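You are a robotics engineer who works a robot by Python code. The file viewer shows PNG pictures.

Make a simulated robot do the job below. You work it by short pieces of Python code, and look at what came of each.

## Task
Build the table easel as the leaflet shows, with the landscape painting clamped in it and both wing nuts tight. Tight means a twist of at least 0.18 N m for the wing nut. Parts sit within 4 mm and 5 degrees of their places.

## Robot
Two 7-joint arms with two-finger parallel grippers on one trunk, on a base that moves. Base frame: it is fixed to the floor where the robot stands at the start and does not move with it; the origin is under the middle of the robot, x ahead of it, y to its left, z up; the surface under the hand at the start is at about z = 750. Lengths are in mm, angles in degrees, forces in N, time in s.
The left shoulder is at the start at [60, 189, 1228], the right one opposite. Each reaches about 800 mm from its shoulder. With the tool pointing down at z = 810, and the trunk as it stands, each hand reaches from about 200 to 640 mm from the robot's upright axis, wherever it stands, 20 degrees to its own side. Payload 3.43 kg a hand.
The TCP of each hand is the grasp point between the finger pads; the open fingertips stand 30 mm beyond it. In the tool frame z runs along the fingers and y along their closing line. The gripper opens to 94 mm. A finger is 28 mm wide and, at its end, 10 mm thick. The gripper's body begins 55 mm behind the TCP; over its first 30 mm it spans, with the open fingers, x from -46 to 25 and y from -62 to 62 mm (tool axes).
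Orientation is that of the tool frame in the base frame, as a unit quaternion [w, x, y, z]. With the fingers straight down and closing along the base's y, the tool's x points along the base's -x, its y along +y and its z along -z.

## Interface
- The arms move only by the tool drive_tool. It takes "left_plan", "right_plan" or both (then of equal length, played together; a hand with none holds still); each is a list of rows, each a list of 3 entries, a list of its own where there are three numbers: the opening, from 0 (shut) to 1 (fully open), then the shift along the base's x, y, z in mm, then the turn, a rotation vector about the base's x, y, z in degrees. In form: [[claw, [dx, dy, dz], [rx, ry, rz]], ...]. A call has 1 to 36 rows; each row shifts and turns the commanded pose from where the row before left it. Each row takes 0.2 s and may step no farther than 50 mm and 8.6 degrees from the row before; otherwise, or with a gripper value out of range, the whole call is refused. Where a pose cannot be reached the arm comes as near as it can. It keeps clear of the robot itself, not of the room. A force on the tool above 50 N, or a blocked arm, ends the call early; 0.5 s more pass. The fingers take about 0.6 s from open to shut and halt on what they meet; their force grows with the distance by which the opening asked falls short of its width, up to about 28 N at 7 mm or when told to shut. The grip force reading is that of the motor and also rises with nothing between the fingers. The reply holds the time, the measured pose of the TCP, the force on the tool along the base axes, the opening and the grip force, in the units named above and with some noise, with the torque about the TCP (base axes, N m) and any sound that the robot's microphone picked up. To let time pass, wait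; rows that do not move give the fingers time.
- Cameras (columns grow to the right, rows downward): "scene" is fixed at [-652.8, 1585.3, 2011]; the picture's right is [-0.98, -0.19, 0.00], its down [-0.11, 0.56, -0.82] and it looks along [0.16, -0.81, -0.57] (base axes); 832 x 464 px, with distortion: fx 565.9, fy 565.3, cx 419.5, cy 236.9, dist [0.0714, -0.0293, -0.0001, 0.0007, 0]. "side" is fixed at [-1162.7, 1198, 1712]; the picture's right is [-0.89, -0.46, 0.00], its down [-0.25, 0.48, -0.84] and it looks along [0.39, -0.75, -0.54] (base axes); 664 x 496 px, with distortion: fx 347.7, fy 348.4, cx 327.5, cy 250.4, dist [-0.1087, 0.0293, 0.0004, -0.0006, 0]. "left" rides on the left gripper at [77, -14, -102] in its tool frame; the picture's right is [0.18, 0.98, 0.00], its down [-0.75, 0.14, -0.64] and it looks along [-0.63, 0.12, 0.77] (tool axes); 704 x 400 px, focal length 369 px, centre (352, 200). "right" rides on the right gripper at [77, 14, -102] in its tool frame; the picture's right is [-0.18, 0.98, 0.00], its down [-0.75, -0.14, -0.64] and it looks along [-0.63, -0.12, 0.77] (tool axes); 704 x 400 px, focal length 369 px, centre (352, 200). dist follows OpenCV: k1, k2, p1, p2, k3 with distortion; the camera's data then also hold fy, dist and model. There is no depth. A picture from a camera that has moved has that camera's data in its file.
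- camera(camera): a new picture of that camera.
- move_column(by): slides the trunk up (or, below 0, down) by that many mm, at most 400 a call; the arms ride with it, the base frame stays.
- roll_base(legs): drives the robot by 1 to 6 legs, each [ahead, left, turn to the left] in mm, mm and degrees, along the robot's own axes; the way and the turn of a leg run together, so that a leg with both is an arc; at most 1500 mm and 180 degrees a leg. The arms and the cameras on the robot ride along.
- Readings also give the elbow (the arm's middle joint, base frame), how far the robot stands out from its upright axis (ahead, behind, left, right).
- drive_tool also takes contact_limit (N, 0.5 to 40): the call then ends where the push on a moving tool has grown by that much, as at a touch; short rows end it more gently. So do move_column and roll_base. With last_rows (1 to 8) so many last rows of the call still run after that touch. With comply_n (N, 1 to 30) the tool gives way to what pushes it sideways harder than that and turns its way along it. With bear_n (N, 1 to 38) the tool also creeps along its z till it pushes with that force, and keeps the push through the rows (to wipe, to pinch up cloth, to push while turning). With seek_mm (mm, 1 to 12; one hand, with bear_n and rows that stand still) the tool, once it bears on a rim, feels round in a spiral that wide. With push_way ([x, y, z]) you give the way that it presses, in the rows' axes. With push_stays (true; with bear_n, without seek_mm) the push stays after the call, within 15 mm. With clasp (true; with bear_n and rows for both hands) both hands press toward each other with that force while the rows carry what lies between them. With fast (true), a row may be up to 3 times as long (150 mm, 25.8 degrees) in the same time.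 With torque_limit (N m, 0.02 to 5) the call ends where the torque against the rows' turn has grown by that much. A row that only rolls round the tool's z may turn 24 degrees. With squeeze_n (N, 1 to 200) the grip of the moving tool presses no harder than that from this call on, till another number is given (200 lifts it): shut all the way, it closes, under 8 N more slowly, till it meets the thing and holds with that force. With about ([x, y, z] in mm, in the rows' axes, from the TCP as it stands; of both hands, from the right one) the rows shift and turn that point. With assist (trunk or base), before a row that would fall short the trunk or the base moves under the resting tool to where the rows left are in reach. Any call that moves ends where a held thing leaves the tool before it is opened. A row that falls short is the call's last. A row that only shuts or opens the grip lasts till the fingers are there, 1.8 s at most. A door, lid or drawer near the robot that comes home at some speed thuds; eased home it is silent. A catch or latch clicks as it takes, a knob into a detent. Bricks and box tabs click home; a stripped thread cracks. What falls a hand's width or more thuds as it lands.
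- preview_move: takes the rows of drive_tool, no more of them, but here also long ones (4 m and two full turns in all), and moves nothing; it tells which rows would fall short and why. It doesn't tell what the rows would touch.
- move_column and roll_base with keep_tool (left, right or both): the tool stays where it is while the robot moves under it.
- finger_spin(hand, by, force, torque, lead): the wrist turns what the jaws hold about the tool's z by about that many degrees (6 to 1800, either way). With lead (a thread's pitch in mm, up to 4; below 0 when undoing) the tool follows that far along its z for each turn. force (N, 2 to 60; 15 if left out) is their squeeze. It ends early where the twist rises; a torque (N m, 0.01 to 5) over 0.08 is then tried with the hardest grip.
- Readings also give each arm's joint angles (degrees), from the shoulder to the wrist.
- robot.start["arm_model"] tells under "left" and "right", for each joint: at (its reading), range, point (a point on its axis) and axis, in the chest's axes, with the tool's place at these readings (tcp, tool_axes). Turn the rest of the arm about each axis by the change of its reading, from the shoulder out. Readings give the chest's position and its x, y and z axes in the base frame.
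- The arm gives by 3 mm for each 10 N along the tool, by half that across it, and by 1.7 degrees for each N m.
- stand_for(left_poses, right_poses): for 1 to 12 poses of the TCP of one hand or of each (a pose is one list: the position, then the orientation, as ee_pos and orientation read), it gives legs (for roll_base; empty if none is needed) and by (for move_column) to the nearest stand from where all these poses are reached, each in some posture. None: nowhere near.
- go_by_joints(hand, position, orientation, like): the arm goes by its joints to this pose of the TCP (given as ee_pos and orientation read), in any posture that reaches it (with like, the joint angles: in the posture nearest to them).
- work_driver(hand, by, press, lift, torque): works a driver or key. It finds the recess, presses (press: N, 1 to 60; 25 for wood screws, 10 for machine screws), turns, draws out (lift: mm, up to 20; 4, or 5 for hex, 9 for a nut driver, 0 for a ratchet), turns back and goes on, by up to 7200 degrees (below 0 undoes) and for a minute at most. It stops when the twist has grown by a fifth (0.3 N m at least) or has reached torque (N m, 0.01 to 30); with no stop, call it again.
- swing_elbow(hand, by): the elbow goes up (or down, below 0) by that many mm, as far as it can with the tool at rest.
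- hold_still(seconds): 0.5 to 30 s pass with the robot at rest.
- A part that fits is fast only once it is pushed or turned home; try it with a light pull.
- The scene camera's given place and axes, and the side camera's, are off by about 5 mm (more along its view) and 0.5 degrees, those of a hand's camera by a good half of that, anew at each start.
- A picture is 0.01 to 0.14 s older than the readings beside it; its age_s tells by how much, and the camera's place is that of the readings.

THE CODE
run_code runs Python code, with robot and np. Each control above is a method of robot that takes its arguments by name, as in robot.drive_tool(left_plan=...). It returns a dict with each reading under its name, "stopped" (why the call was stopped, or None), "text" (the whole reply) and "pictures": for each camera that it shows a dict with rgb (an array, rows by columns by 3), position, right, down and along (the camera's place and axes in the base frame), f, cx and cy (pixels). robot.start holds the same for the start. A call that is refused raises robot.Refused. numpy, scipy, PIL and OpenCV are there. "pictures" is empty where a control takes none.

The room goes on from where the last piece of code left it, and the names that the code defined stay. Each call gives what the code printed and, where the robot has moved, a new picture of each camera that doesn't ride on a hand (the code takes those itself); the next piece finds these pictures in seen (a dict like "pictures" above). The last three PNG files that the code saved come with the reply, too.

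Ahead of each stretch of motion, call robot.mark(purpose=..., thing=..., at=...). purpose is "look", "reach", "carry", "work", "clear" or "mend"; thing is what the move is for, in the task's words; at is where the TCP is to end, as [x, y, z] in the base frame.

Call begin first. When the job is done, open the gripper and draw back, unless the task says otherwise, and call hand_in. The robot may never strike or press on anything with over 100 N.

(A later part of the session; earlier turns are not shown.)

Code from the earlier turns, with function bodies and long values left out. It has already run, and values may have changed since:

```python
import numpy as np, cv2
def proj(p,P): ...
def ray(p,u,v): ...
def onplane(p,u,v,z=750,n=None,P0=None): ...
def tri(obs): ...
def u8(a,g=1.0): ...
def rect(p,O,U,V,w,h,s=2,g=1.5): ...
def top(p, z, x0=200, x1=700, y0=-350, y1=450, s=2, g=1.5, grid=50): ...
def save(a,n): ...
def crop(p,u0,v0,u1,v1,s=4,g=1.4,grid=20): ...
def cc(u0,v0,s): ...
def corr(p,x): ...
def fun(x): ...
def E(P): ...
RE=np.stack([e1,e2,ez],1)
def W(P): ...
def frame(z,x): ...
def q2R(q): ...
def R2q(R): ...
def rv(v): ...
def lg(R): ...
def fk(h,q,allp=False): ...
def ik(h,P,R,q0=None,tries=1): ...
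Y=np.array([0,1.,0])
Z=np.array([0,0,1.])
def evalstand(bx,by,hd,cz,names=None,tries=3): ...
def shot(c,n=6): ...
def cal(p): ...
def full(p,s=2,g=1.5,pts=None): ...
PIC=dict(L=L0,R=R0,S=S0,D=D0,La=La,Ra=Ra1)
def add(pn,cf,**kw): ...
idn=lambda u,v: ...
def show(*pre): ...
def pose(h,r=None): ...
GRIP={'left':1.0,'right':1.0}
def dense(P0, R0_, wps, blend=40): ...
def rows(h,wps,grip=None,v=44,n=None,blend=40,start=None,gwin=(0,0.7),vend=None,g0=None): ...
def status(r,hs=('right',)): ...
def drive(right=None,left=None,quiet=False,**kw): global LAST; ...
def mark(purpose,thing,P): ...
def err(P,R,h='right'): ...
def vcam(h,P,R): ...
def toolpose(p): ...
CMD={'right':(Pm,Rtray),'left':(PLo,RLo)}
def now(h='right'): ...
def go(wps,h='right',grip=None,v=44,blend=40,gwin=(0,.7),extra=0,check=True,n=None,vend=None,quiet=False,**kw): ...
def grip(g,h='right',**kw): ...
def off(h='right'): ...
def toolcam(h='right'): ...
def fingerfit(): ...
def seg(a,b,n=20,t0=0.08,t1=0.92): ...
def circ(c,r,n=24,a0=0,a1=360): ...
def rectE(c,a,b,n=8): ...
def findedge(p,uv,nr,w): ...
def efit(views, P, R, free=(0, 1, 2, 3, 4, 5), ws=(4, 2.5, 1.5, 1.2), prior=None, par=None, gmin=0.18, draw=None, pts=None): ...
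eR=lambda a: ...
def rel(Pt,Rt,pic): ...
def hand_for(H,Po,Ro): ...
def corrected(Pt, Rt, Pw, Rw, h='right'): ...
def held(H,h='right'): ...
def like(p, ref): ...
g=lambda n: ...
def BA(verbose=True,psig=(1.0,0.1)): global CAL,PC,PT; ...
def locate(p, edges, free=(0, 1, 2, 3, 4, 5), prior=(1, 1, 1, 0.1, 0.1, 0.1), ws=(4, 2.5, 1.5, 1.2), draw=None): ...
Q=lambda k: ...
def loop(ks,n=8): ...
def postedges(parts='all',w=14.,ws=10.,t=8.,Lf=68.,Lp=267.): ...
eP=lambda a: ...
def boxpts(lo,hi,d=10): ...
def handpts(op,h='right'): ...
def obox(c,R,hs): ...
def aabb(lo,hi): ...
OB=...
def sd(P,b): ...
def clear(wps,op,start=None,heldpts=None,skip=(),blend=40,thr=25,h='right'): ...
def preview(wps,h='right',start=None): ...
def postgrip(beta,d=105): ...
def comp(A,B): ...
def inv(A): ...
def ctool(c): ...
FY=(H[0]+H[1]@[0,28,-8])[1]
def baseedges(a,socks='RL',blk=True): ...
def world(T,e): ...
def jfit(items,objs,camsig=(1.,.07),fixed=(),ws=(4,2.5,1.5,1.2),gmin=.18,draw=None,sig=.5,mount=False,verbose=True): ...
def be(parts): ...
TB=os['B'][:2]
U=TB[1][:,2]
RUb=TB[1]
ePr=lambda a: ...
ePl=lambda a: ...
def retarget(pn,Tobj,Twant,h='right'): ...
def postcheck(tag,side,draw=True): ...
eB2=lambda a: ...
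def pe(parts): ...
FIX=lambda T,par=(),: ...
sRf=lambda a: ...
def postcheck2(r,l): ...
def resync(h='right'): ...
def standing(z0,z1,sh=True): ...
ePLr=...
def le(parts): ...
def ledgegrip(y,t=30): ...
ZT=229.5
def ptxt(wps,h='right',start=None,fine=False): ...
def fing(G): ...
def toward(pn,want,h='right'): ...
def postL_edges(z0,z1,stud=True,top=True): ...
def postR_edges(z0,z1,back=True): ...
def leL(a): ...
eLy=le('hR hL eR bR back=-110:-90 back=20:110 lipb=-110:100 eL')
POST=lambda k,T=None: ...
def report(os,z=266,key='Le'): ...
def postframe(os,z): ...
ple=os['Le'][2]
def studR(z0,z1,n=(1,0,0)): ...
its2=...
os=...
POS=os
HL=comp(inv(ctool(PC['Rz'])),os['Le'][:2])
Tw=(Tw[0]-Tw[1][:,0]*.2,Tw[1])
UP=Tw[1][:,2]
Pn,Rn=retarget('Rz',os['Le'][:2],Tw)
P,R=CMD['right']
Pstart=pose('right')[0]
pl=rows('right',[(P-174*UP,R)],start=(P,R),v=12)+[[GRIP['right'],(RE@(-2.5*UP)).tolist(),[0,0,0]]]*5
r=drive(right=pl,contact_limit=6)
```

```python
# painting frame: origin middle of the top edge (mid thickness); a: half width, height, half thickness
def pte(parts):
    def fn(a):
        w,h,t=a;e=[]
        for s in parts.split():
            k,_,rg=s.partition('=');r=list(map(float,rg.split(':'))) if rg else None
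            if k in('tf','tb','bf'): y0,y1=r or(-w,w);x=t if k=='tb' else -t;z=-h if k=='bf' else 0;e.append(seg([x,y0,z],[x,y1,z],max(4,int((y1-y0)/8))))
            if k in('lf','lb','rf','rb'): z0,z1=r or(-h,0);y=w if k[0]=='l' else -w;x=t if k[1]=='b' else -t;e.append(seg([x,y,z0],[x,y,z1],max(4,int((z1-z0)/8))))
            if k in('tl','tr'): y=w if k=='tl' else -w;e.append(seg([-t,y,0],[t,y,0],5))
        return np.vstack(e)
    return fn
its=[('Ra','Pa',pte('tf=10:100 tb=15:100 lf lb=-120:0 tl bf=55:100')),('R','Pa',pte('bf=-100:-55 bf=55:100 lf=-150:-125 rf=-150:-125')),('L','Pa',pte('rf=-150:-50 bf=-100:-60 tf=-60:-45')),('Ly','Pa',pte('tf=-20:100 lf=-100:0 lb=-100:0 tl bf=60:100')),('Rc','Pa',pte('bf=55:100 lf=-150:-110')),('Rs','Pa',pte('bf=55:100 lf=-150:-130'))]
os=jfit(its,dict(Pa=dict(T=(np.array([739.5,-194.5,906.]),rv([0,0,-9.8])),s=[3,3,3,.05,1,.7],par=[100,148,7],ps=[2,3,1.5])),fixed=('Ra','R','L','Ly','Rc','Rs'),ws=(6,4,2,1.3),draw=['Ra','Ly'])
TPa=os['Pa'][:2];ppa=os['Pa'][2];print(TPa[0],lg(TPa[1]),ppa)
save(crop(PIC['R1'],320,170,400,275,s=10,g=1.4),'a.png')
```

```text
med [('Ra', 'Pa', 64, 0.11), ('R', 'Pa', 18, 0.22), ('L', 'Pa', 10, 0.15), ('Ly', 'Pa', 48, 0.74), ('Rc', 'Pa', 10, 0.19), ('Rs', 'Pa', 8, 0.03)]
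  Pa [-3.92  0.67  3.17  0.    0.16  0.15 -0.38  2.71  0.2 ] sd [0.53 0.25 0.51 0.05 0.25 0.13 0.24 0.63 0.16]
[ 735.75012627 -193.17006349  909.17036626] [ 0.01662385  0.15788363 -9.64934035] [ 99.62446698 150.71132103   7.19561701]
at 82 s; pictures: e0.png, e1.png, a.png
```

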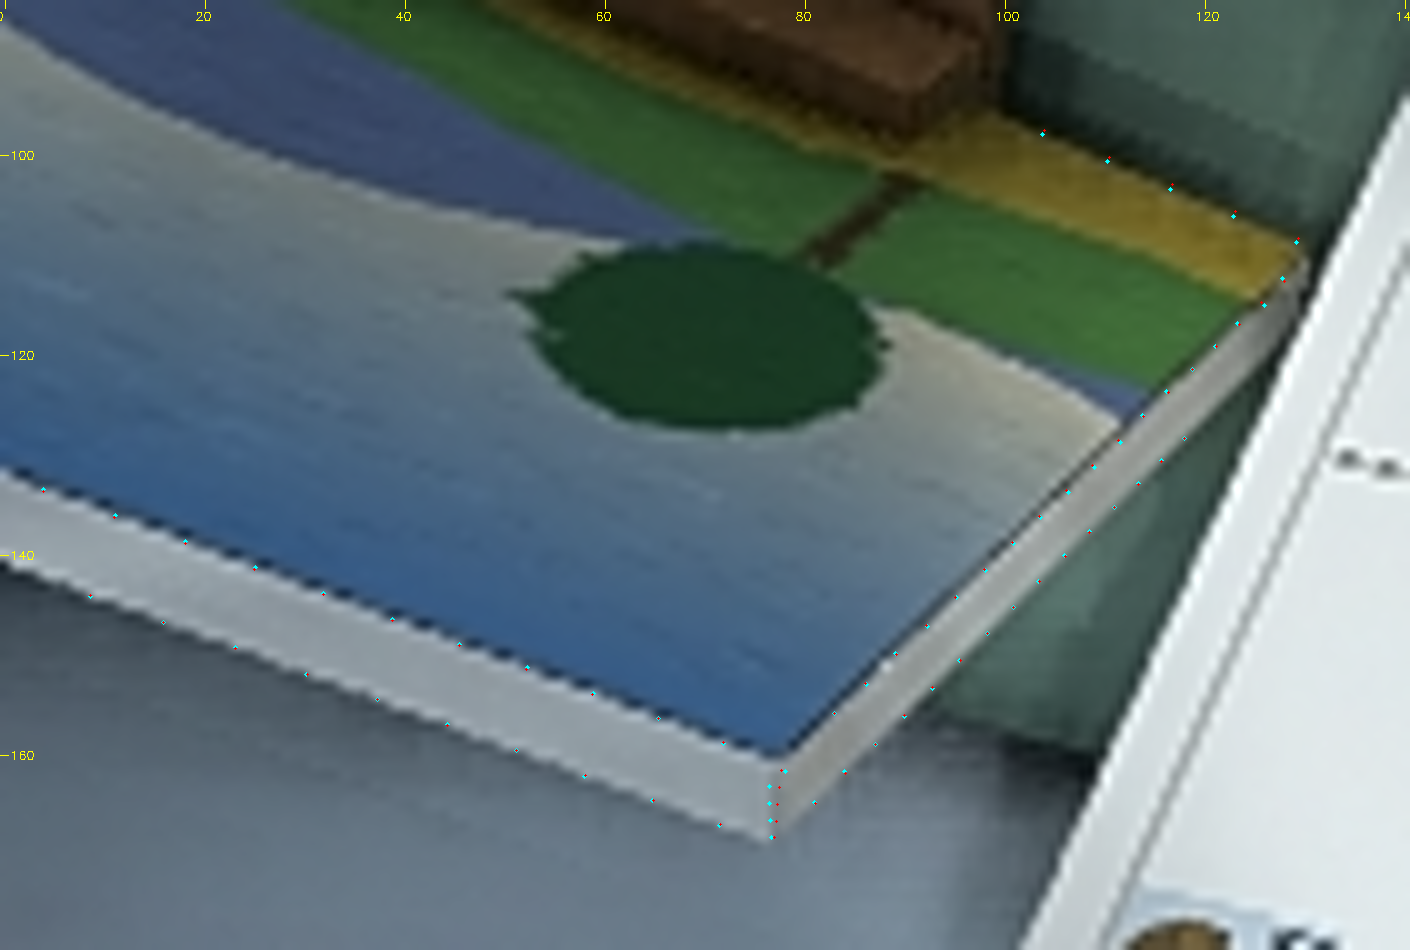

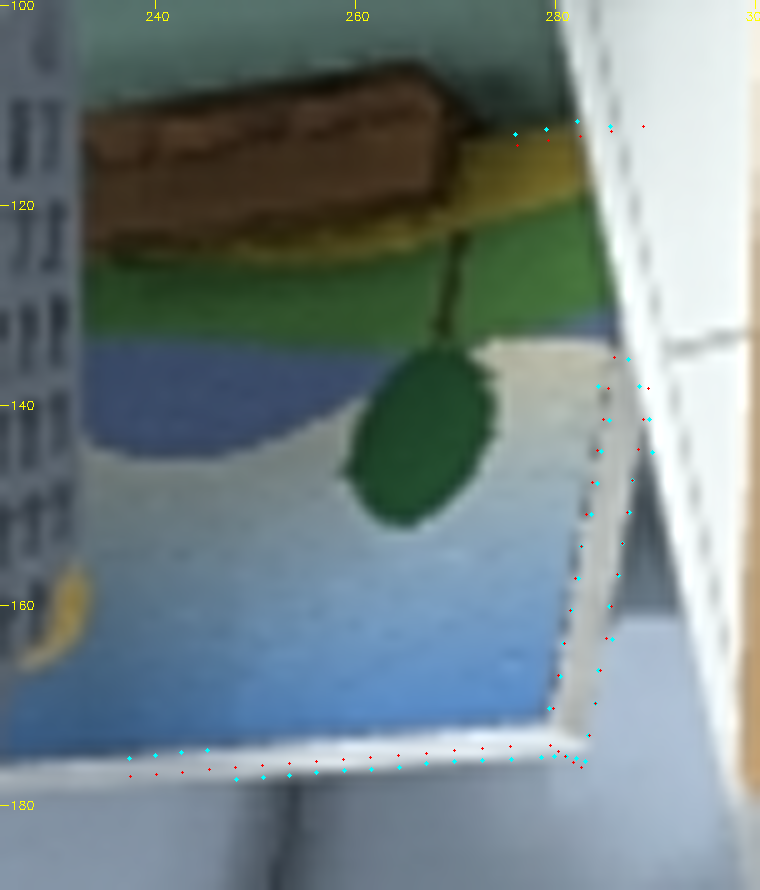

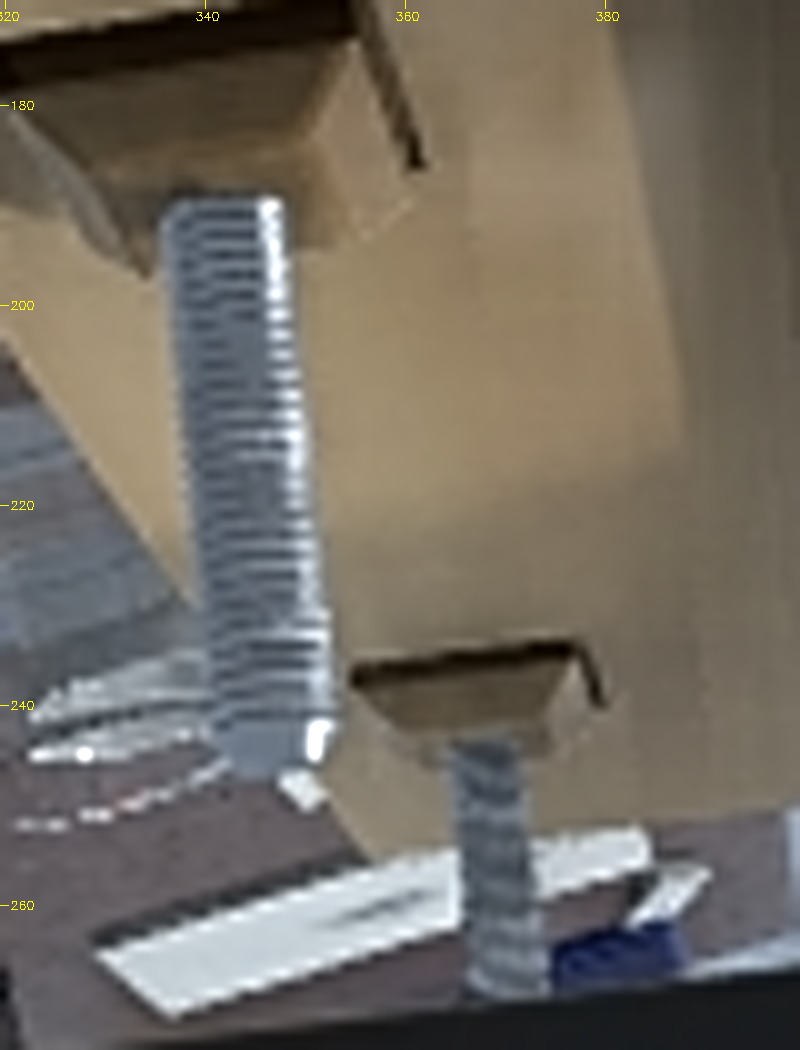

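```python
OB.pop('ledge');OB['ledgeup']=obox(TB[0]+RUb@[-10,0,36],RUb,[26,110,7]);OB['lip']=obox(TB[0]+RUb@[-32.5,0,47],RUb,[3.5,110,4])
OB['painting']=obox(TPa[0]-[0,0,75],TPa[1],[7.2,100,75]);OB['holder']=obox(TPa[0]-[0,0,142],TPa[1],[28,50,17])
GPa=(np.array([0,-8,-19+30.]),frame(-Z,-Y));gP=comp(TPa,fing(GPa));preP=(gP[0]+[0,0,38],gP[1])
def painting_at(dx,dz): return comp(TB,(np.array([-8-7.2+1.5+dx,0,43+150+dz]),rv([0,.45,0])))
hovP=comp(painting_at(-2.5,12),inv(inv(fing(GPa))));inP=comp(painting_at(-1,0),fing(GPa))
wP=[(gP[0]+[-3,0,50],gP[1],25),(np.array([560,-70,1050]),rv([0,4,4])@gP[1],90),(hovP[0]+[-30,-150,12],hovP[1],60),(hovP[0]+[-18,-10,6],hovP[1],14),hovP]
pap=(boxpts([-7.2,-100,-150],[7.2,100,0],14)-GPa[0])@GPa[1]
clear(wP,14,start=gP,heldpts=pap,skip=('painting','holder'));clear([inP],30,start=hovP,skip=('painting','holder'))
P,R=CMD['right'];back=(P-R[:,2]*45,R,30)
for mid,fr in [([560,-20,975],.6),([520,0,975],1),([480,0,975],1),([600,-60,985],.9),([500,-60,990],1.1),([560,30,970],1.2)]:
    w=[back,(np.array(mid,float),rv(lg(preP[1]@R.T)*fr)@R,80),preP]
    print(mid,fr,ptxt(w+[gP]+wP+[inP])[:260],'|',ptxt(w,fine=True)[:200])
```

```text
clearance {'cam-wall': (23.5, 0.0), 'held-table': (9.1, 0.0), 'held-leaflet': (-2.2, 0.16), 'held-ledgeup': (11.9, 0.99), 'held-lip': (4.8, 0.98), 'held-postR': (0.7, 0.99), 'body-postR': (18.1, 0.98), 'fingers-postR': (0.5, 0.93), 'held-postL': (0.7, 0.99), 'body-postL': (17.6, 0.99)}
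clearance {'fingers-postR': (20.0, 0.75), 'body-postL': (7.0, 0.75), 'body-postR': (8.5, 0.75)}
[560, -20, 975] 0.6 right hand would fall short: row 3, 4, 5, 6, 7 (row 3: joint 5 at its end (1 is at the shoulder); short by 110.0 mm and 5.0 degrees; another posture of the arm reaches the last pose; with assist the robot looks for a place from which the rows are in reach) | right hand would fall short: row 9, 10, 11, 12 (row 9: joint 5 at its end (1 is at the shoulder); short by 23.0 mm and 1.0 degrees; another posture of the arm reaches the last pose; with assist the ro
[520, 0, 975] 1 every row is in reach | every row is in reach
[480, 0, 975] 1 every row is in reach | every row is in reach
[600, -60, 985] 0.9 right hand would fall short: row 3, 4, 5, 6, 7 (row 3: joint 5 at its end (1 is at the shoulder); short by 153.0 mm and 2.0 degrees; another posture of the arm reaches the last pose; with assist the robot looks for a place from which the rows are in reach) | right hand would fall short: row 8, 9, 10, 11, 12 (row 8: joint 5 at its end (1 is at the shoulder); short by 16.0 mm and 1.0 degrees; another posture of the arm reaches the last pose; with assist the
[500, -60, 990] 1.1 every row is in reach | every row is in reach
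[560, 30, 970] 1.2 every row is in reach | every row is in reach
at 82 s; pictures: scene, side
```

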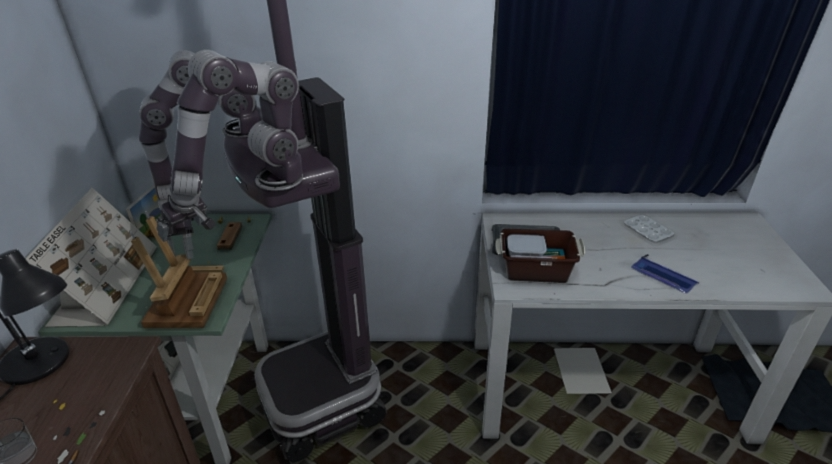

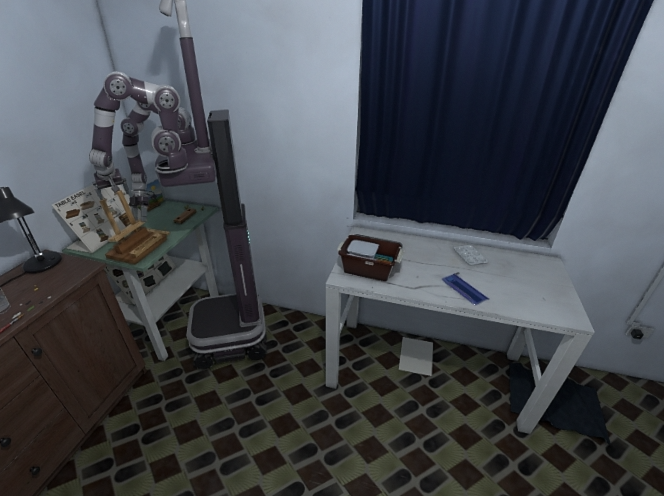

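```python
w=[back,(np.array([505,-5,975.]),rv(lg(preP[1]@R.T)*1.05)@R,80),(preP[0]+[-40,22,22],preP[1],30),preP]
clear(w,62);t=ptxt(w,fine=True);print(t)
if 'every' in t:
    mark('clear','ledge',back[0]);grip(64/94,quiet=True)
    mark('reach','landscape painting',gP[0]);go(w,grip=44/94,gwin=(.3,.7),v=46,extra=1);off()
    PIC['R3']=shot('right',8);PIC['L3']=shot('left',10)
    save(full(PIC['R3'],g=1.7,pts=[W(TPa[0]+TPa[1]@np.array([s*7.2,y,0])) for s in(1,-1) for y in(-40,0,50,100)]),'a.png');save(crop(PIC['L3'],215,0,480,220,s=5,g=1.4),'b.png')
```

```text
clearance {'fingers-postR': (13.7, 0.0), 'fingers-ledgeup': (4.1, 0.01), 'fingers-lip': (3.9, 0.0), 'body-postR': (17.6, 0.0), 'cam-wall': (23.5, 0.99)}
every row is in reach
t 87.2 stopped: None
right P [ 733.  -202.   956.1] z [-0.002  0.003 -1.   ] x [-0.171 -0.985 -0.003] F [0.  0.1 0.3] T [ 0.02 -0.02  0.01] open 44.1 0.0 q [47.9, 73.9, 14.0, 55.5, 0.2, 36.8, -98.6]
chest z 1343.7 right joints allow a turn about the tool's z of: [270.0, -70.0]
now [ 732.28 -201.54  956.02] off [-2.48 -0.43 -2.15] [ 0.05  0.08 -0.19]
at 87 s; pictures: scene, side, a.png, b.png
```

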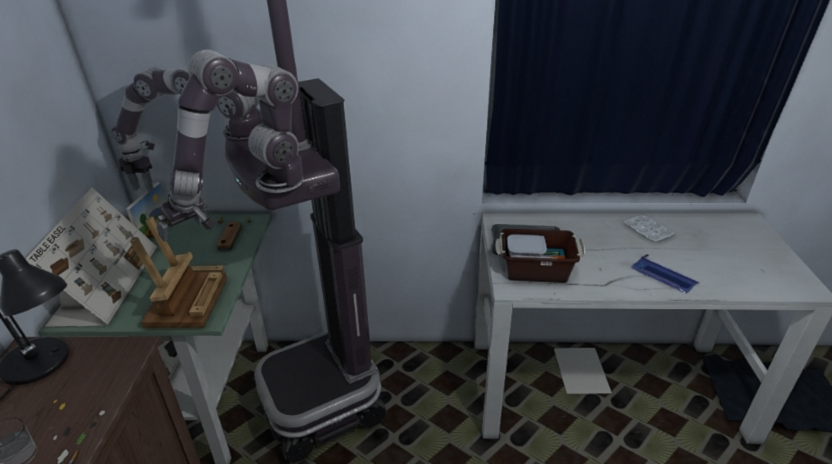

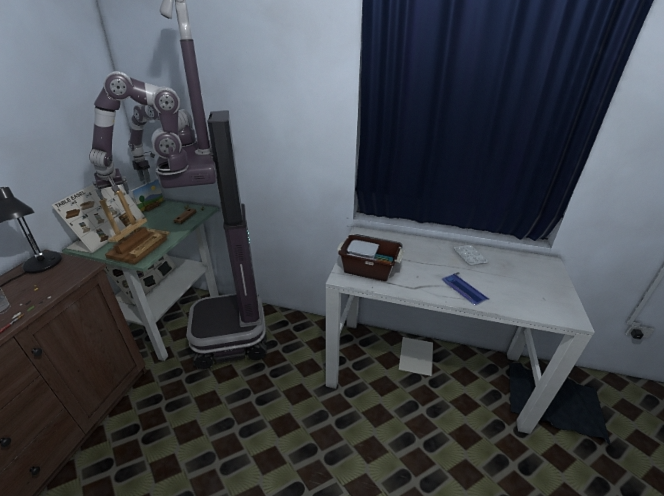

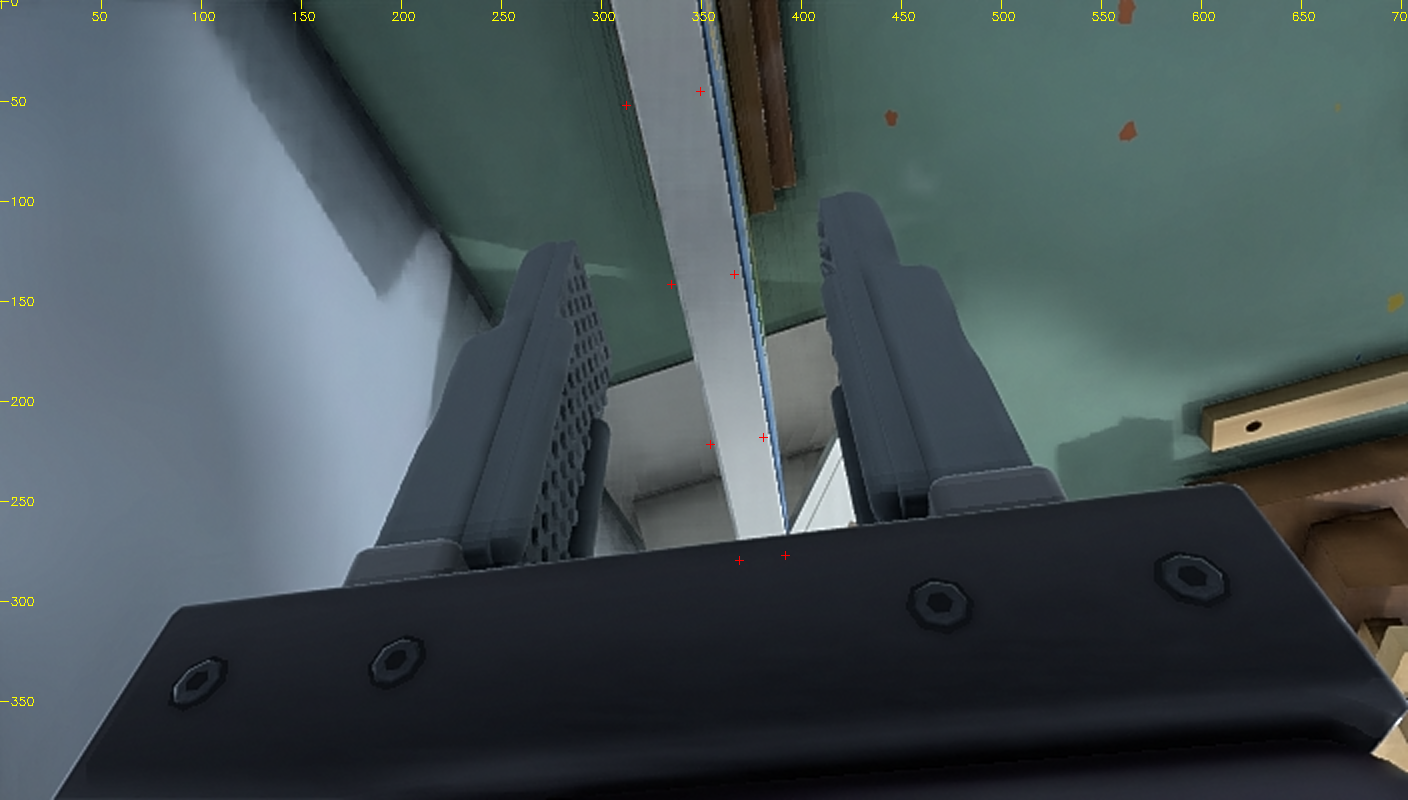

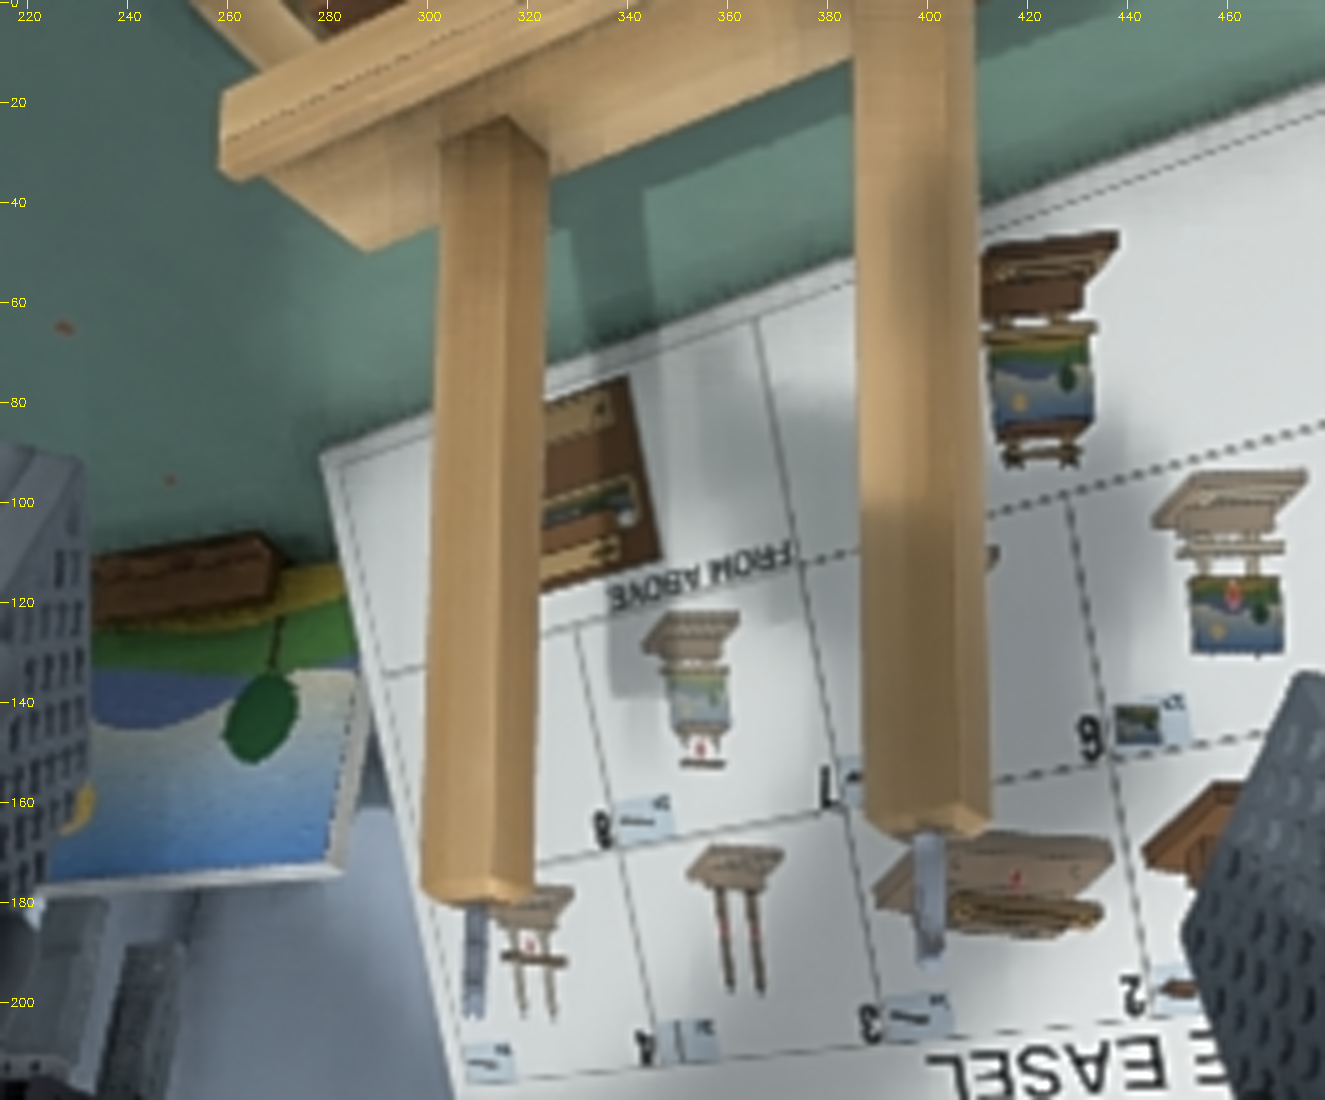

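```python
os=jfit([('R3','Pa',pte('tf=-55:85 tb=-55:85'))],dict(Pa=dict(T=TPa,s=[2,.01,.5,.05,.05,.5],par=ppa,ps=[.01,.01,.5])),ws=(6,4,2,1.3),camsig=(.3,.05),draw=['R3'])
TPa2=os['Pa'][:2];ppa=os['Pa'][2];print(ppa)
gPc=toward('R3',comp(TPa2,fing(GPa)));print(gPc[0]-CMD['right'][0],lg(gPc[1]@CMD['right'][1].T))
go([gPc],v=22,grip=26/94,gwin=(.3,1),quiet=True)
PIC['R4']=shot('right',4)
os=jfit([('R4','Pa',pte('tf=-55:55 tb=-55:-20'))],dict(Pa=dict(T=TPa2,s=[2,.01,.5,.05,.05,.5],par=ppa,ps=[.01,.01,.01])),ws=(6,4,2,1.3),camsig=(.3,.05))
h=comp(inv(ctool(PC['R4'])),os['Pa'][:2]);print(h[0],inv(fing(GPa))[0])
if abs(h[0][1]-FY)<2:
    drive(right=[[17/94,[0,0,0],[0,0,0]],[11/94,[0,0,0],[0,0,0]],[5/94,[0,0,0],[0,0,0]]])
PIC['R5']=shot('right',6);save(full(PIC['R5'],g=1.7),'a.png')
```

```text
med [('R3', 'Pa', 34, 0.07)]
  R3 [-0.03  0.    0.01  0.   -0.   -0.  ]
  Pa [-1.54  0.    0.    0.   -0.   -0.34  0.    0.    0.26] sd [0.34 0.01 0.5  0.05 0.05 0.08 0.01 0.01 0.05]
[ 99.62446698 150.71132103   7.45534588]
[  0.87811232   0.69721468 -35.83681049] [-0.04848796 -0.07804106 -0.1527749 ]
med [('R4', 'Pa', 17, 0.13)]
  R4 [ 0.02  0.01 -0.01 -0.    0.   -0.  ]
  Pa [ 0.91  0.   -0.04 -0.    0.   -0.05  0.    0.   -0.  ] sd [0.32 0.01 0.44 0.05 0.05 0.11 0.01 0.01 0.01]
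[-7.75069818  2.39485571 11.30649247] [-8.          0.32181996 11.        ]
at 89 s; pictures: scene, side, e0.png, a.png
```

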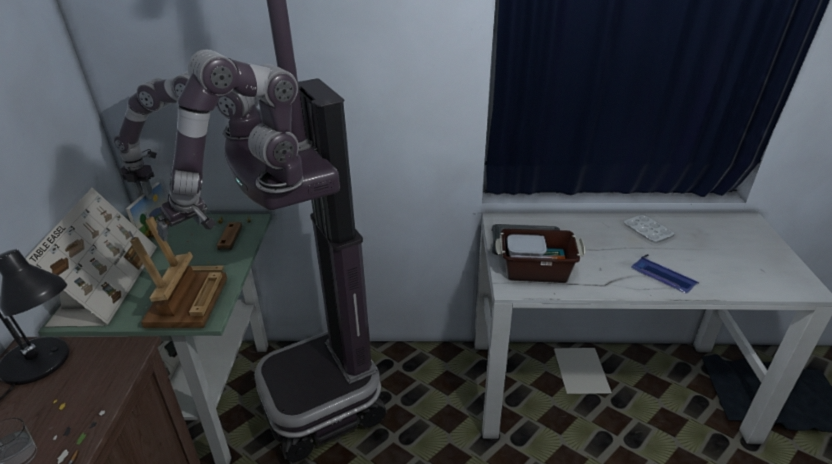

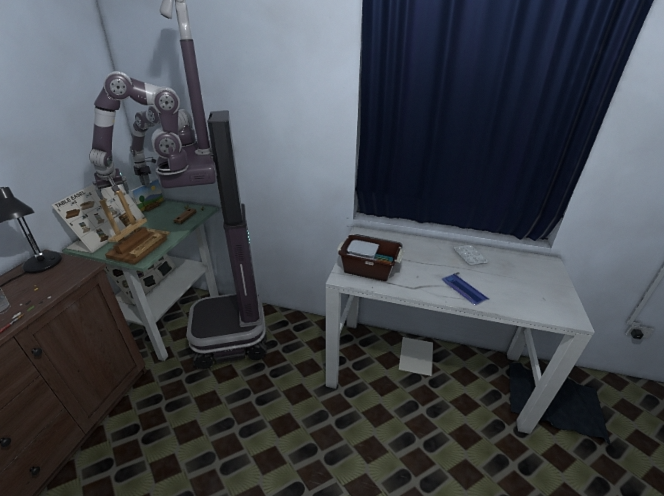

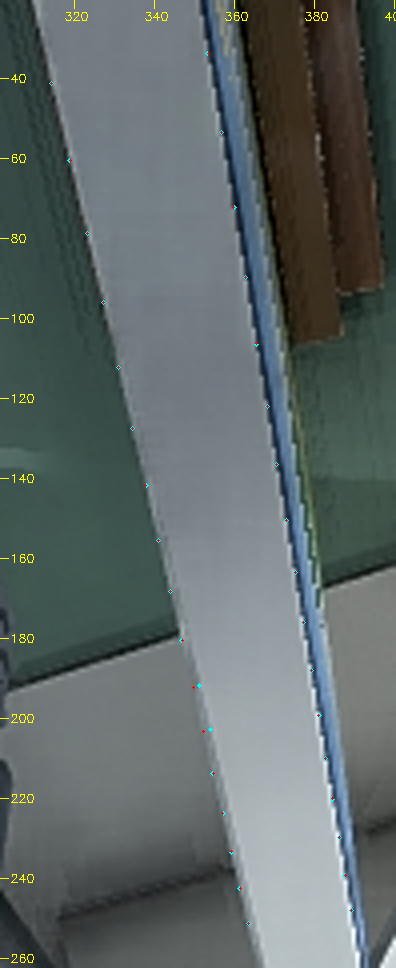

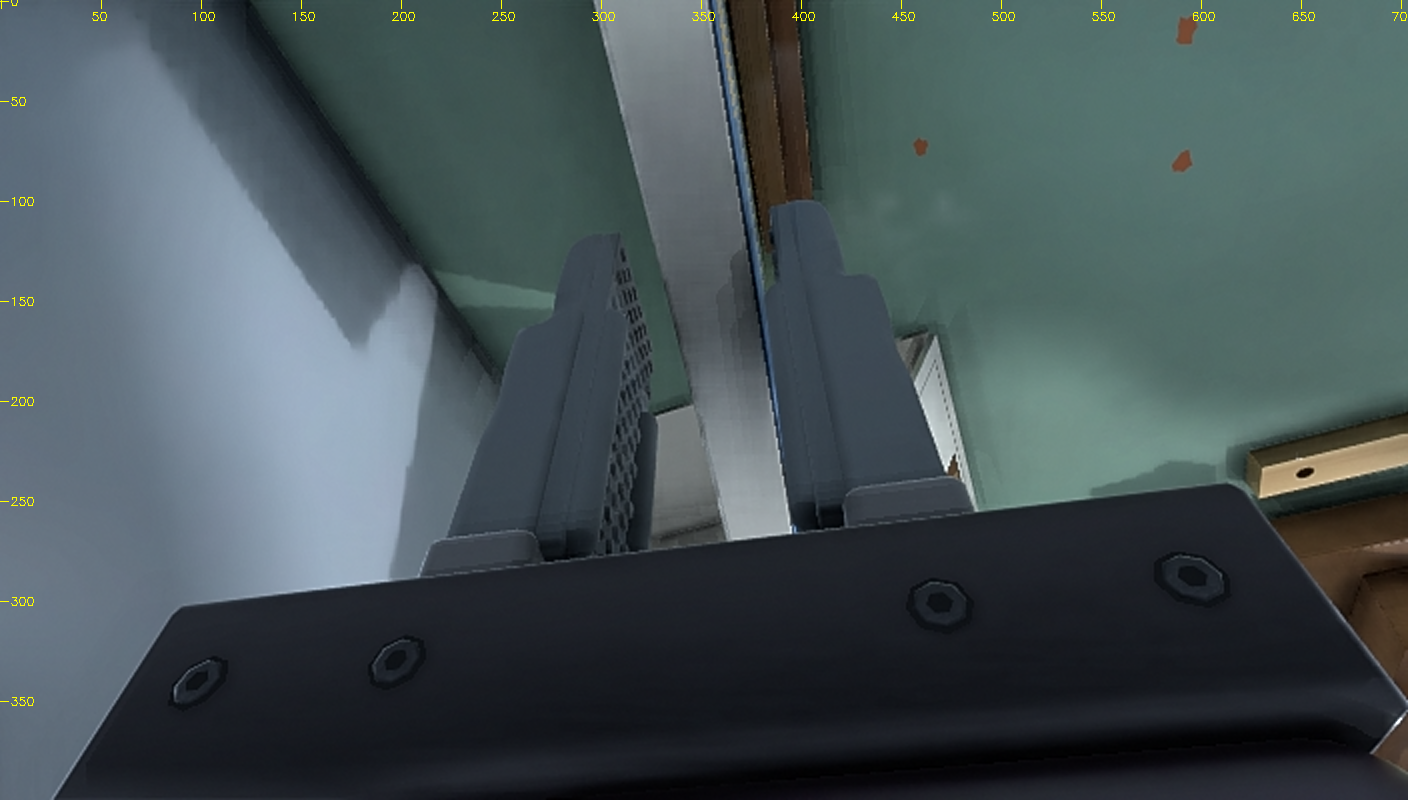

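```python
P,R=CMD['right'];d=R[:,1]*1.8
drive(right=[[21/94,(RE@d).tolist(),[0,0,0]],[17/94,[0,0,0],[0,0,0]],[11/94,[0,0,0],[0,0,0]],[5/94,[0,0,0],[0,0,0]]]);CMD['right']=(P+d,R)
PIC['R6']=shot('right',4)
os=jfit([('R6','Pa',pte('tf=-60:-15 tb=-60:-20'))],dict(Pa=dict(T=comp(ctool(cal(PIC['R6'])),(np.array([h[0][0],FY,h[0][2]]),h[1])),s=[1,.01,.5,.05,.05,.3],par=ppa,ps=[.01,.01,.01])),ws=(6,4,2,1.3),camsig=(.01,.01))
HPa=comp(inv(ctool(PC['R6'])),os['Pa'][:2]);print(HPa[0],lg(HPa[1]@GPa[1]))
def painting_at(dx,dz): return comp(TB,(np.array([-8-7.5+1.9+dx,0,43+150+dz]),rv([0,.5,0])))
hovP=comp(painting_at(-3.0,14),inv(HPa));inP=comp(painting_at(-1,0),inv(HPa));P,R=CMD['right']
wP=[(P+[0,0,52],R,16),(np.array([630,-190,1000]),R,70),(np.array([475,-10,1052]),hovP[1],90),(hovP[0]+[-36,-90,12],hovP[1],50),(hovP[0]+[-28,0,6],hovP[1],20),hovP]
OB['holder']=obox(TPa[0]-[0,0,145],TPa[1],[28,50,14])
clear(wP,14,heldpts=pap,skip=('painting',));print(ptxt(wP,fine=True),len(rows('right',wP,start=CMD['right'])))
```

```text
t 90.2 stopped: None
right P [ 732.6 -200.3  920.9] z [ 0.003 -0.005 -1.   ] x [-0.17  -0.985  0.004] F [ 0.4 -0.8  0.5] T [-0.04 -0.07  0.01] open 15.3 27.7 q [47.6, 80.3, 13.1, 50.7, -0.3, 35.6, -97.8]
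chest z 1343.7 right joints allow a turn about the tool's z of: [270.0, -70.0]
med [('R6', 'Pa', 10, 0.27)]
  Pa [-0.15 -0.   -0.29  0.    0.   -0.01  0.    0.   -0.  ] sd [0.18 0.01 0.44 0.05 0.05 0.21 0.01 0.01 0.01]
[-7.74958651  0.47218799 11.59214733] [-0.21380028  0.25816537  0.13362731]
clearance {'cam-wall': (24.6, 0.0), 'held-table': (11.3, 0.0), 'held-leaflet': (17.5, 0.13), 'held-holder': (-11.2, 0.0), 'held-lip': (6.6, 0.98), 'held-ledgeup': (14.1, 0.99), 'body-postR': (20.6, 0.99), 'fingers-postR': (11.3, 0.92), 'body-postL': (20.3, 0.99), 'held-postL': (1.0, 0.99), 'held-postR': (0.8, 0.99)}
every row is in reach 17
at 90 s; pictures: scene, side
```

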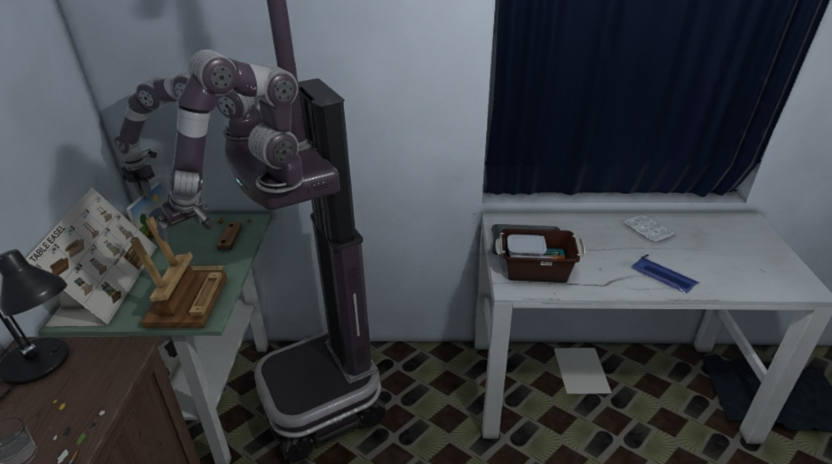

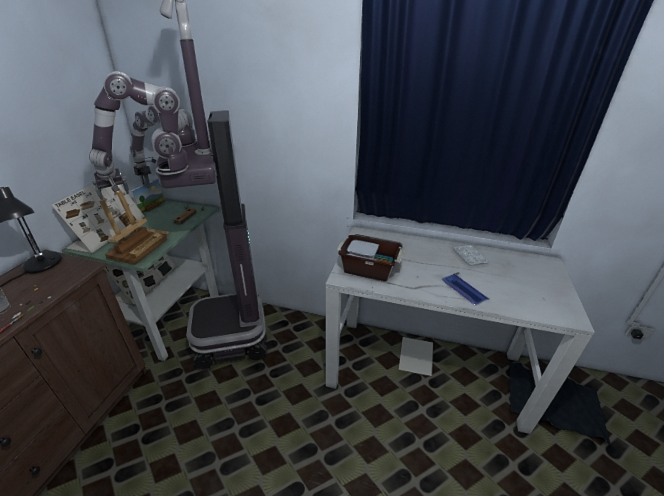

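```python
P,R=CMD['right']
mark('carry','landscape painting',inP[0])
go([(P+[0,0,45],R)],v=18)
p=shot('left',4);a=PIC['L3']['rgb'][100:126,235:275].mean(2);b=p['rgb'][100:126,235:275].mean(2)
save(crop(p,215,80,330,220,s=7,g=1.5),'b.png')
q=shot('right',4);save(full(q,g=1.7),'a.png')
```

```text
t 91.5 stopped: None
right P [ 733.2 -200.7  967.2] z [ 0.001 -0.004 -1.   ] x [-0.168 -0.986  0.004] F [ 0.4  0.1 -0.9] T [ 0.02 -0.    0.01] open 15.3 28.3 q [47.6, 71.3, 15.0, 57.5, -0.3, 36.0, -97.9]
chest z 1343.7 right joints allow a turn about the tool's z of: [270.0, -70.0]
at 92 s; pictures: scene, side, b.png, a.png
```

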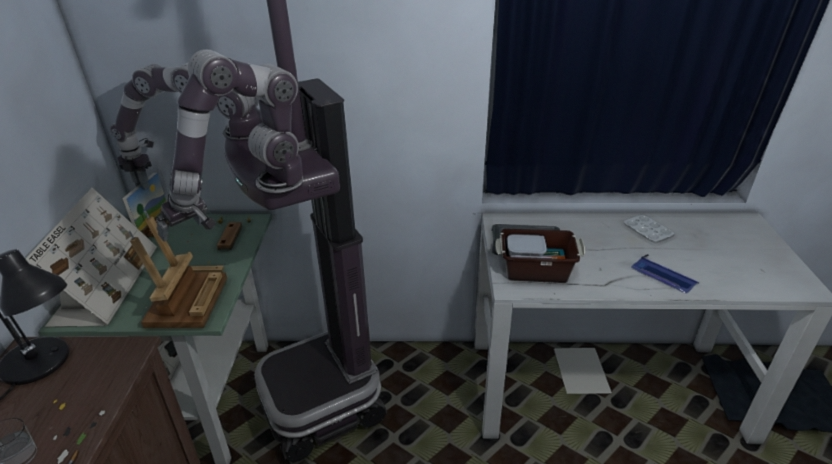

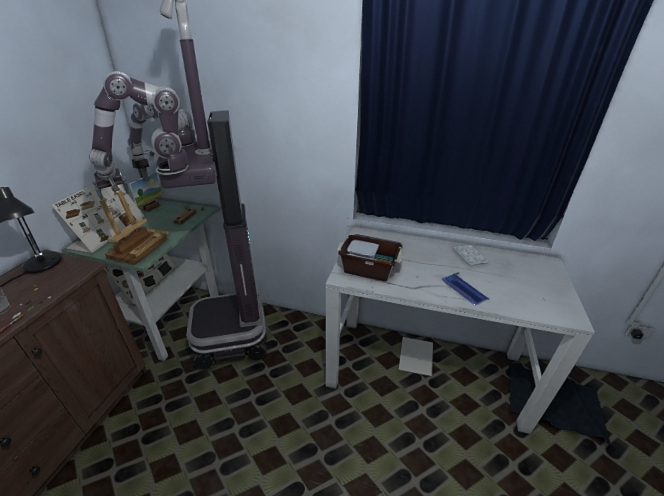

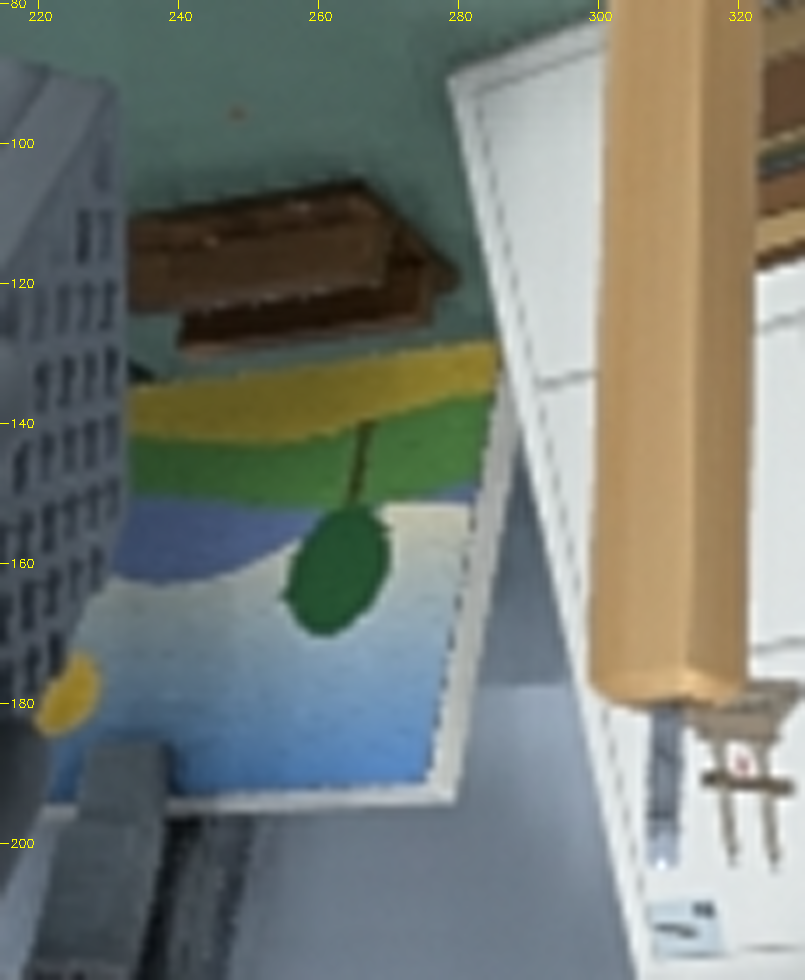

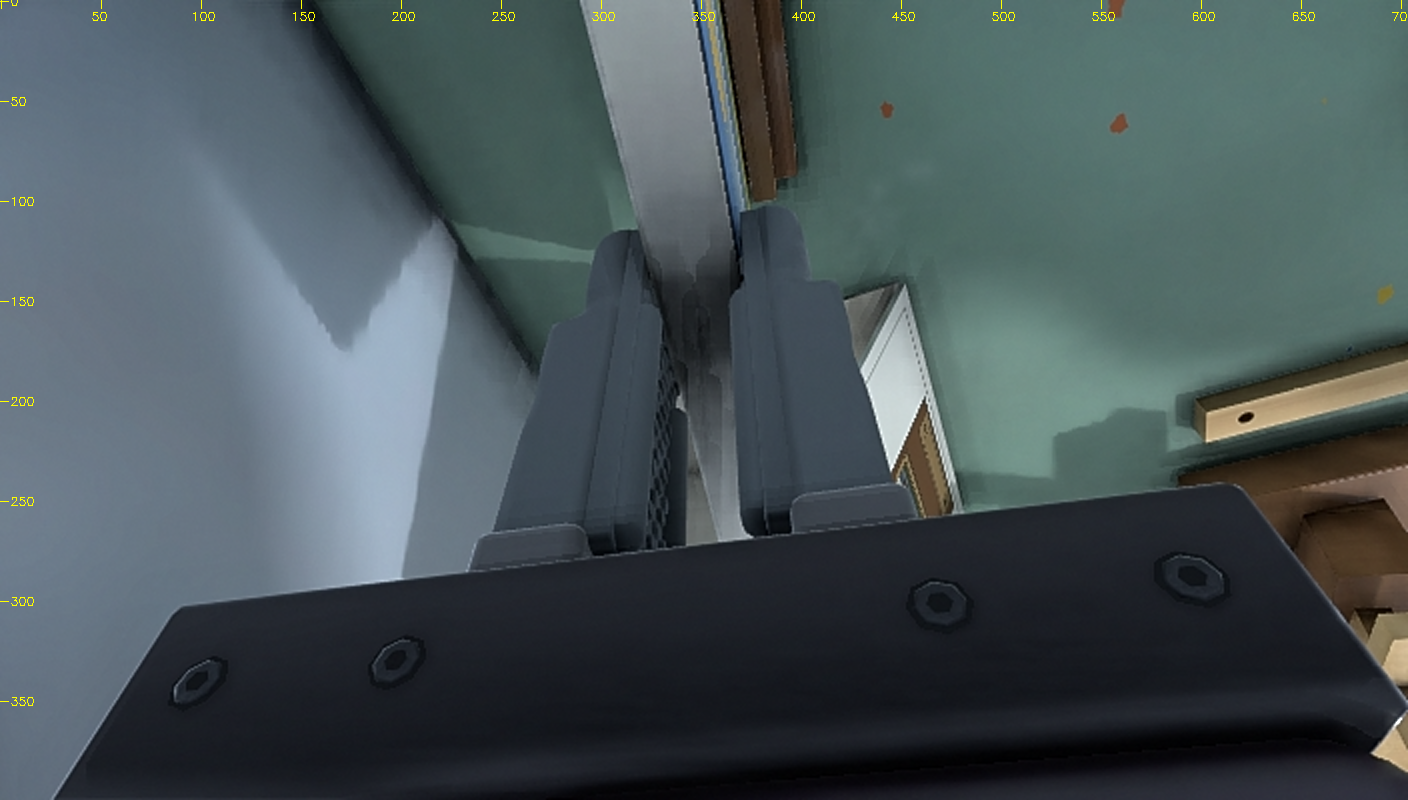

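```python
hovP=comp(painting_at(-5.0,14),inv(HPa));P,R=CMD['right']
wP=[(np.array([630,-190,1005]),R,70),(np.array([475,-10,1052]),hovP[1],90),(hovP[0]+[-36,-90,12],hovP[1],50),(hovP[0]+[-28,0,6],hovP[1],20),hovP]
clear(wP,14,heldpts=pap,skip=('painting',))
go(wP,v=42,vend=5,extra=1);off()
PIC['R7']=shot('right',8);PIC['L7']=shot('left',10)
save(full(PIC['R7'],g=1.7),'a.png');save(crop(PIC['L7'],215,0,480,230,s=5,g=1.4),'b.png')
```

```text
clearance {'cam-wall': (24.6, 0.0), 'held-leaflet': (17.3, 0.05), 'held-lip': (6.4, 0.97), 'held-ledgeup': (14.1, 0.98), 'body-postR': (20.5, 0.98), 'fingers-postR': (13.3, 0.9), 'body-postL': (20.3, 0.99), 'held-postL': (3.0, 0.98), 'held-postR': (2.8, 0.99)}
t 96.4 stopped: None
right P [ 501.5  234.9 1044. ] z [-0.165  0.009 -0.986] x [-0.008 -1.    -0.008] F [-0.2 -0.4 -1.8] T [-0.01 -0.03 -0.03] open 15.3 27.8 q [-15.2, 42.0, 26.3, 91.5, 15.4, 27.4, -58.8]
chest z 1343.6 right joints allow a turn about the tool's z of: [230.0, -110.0]
now [ 502.15  234.28 1043.63] off [-0.42 -0.48 -0.76] [ 0.1  -0.37 -0.36]
at 96 s; pictures: scene, side, a.png, b.png
```

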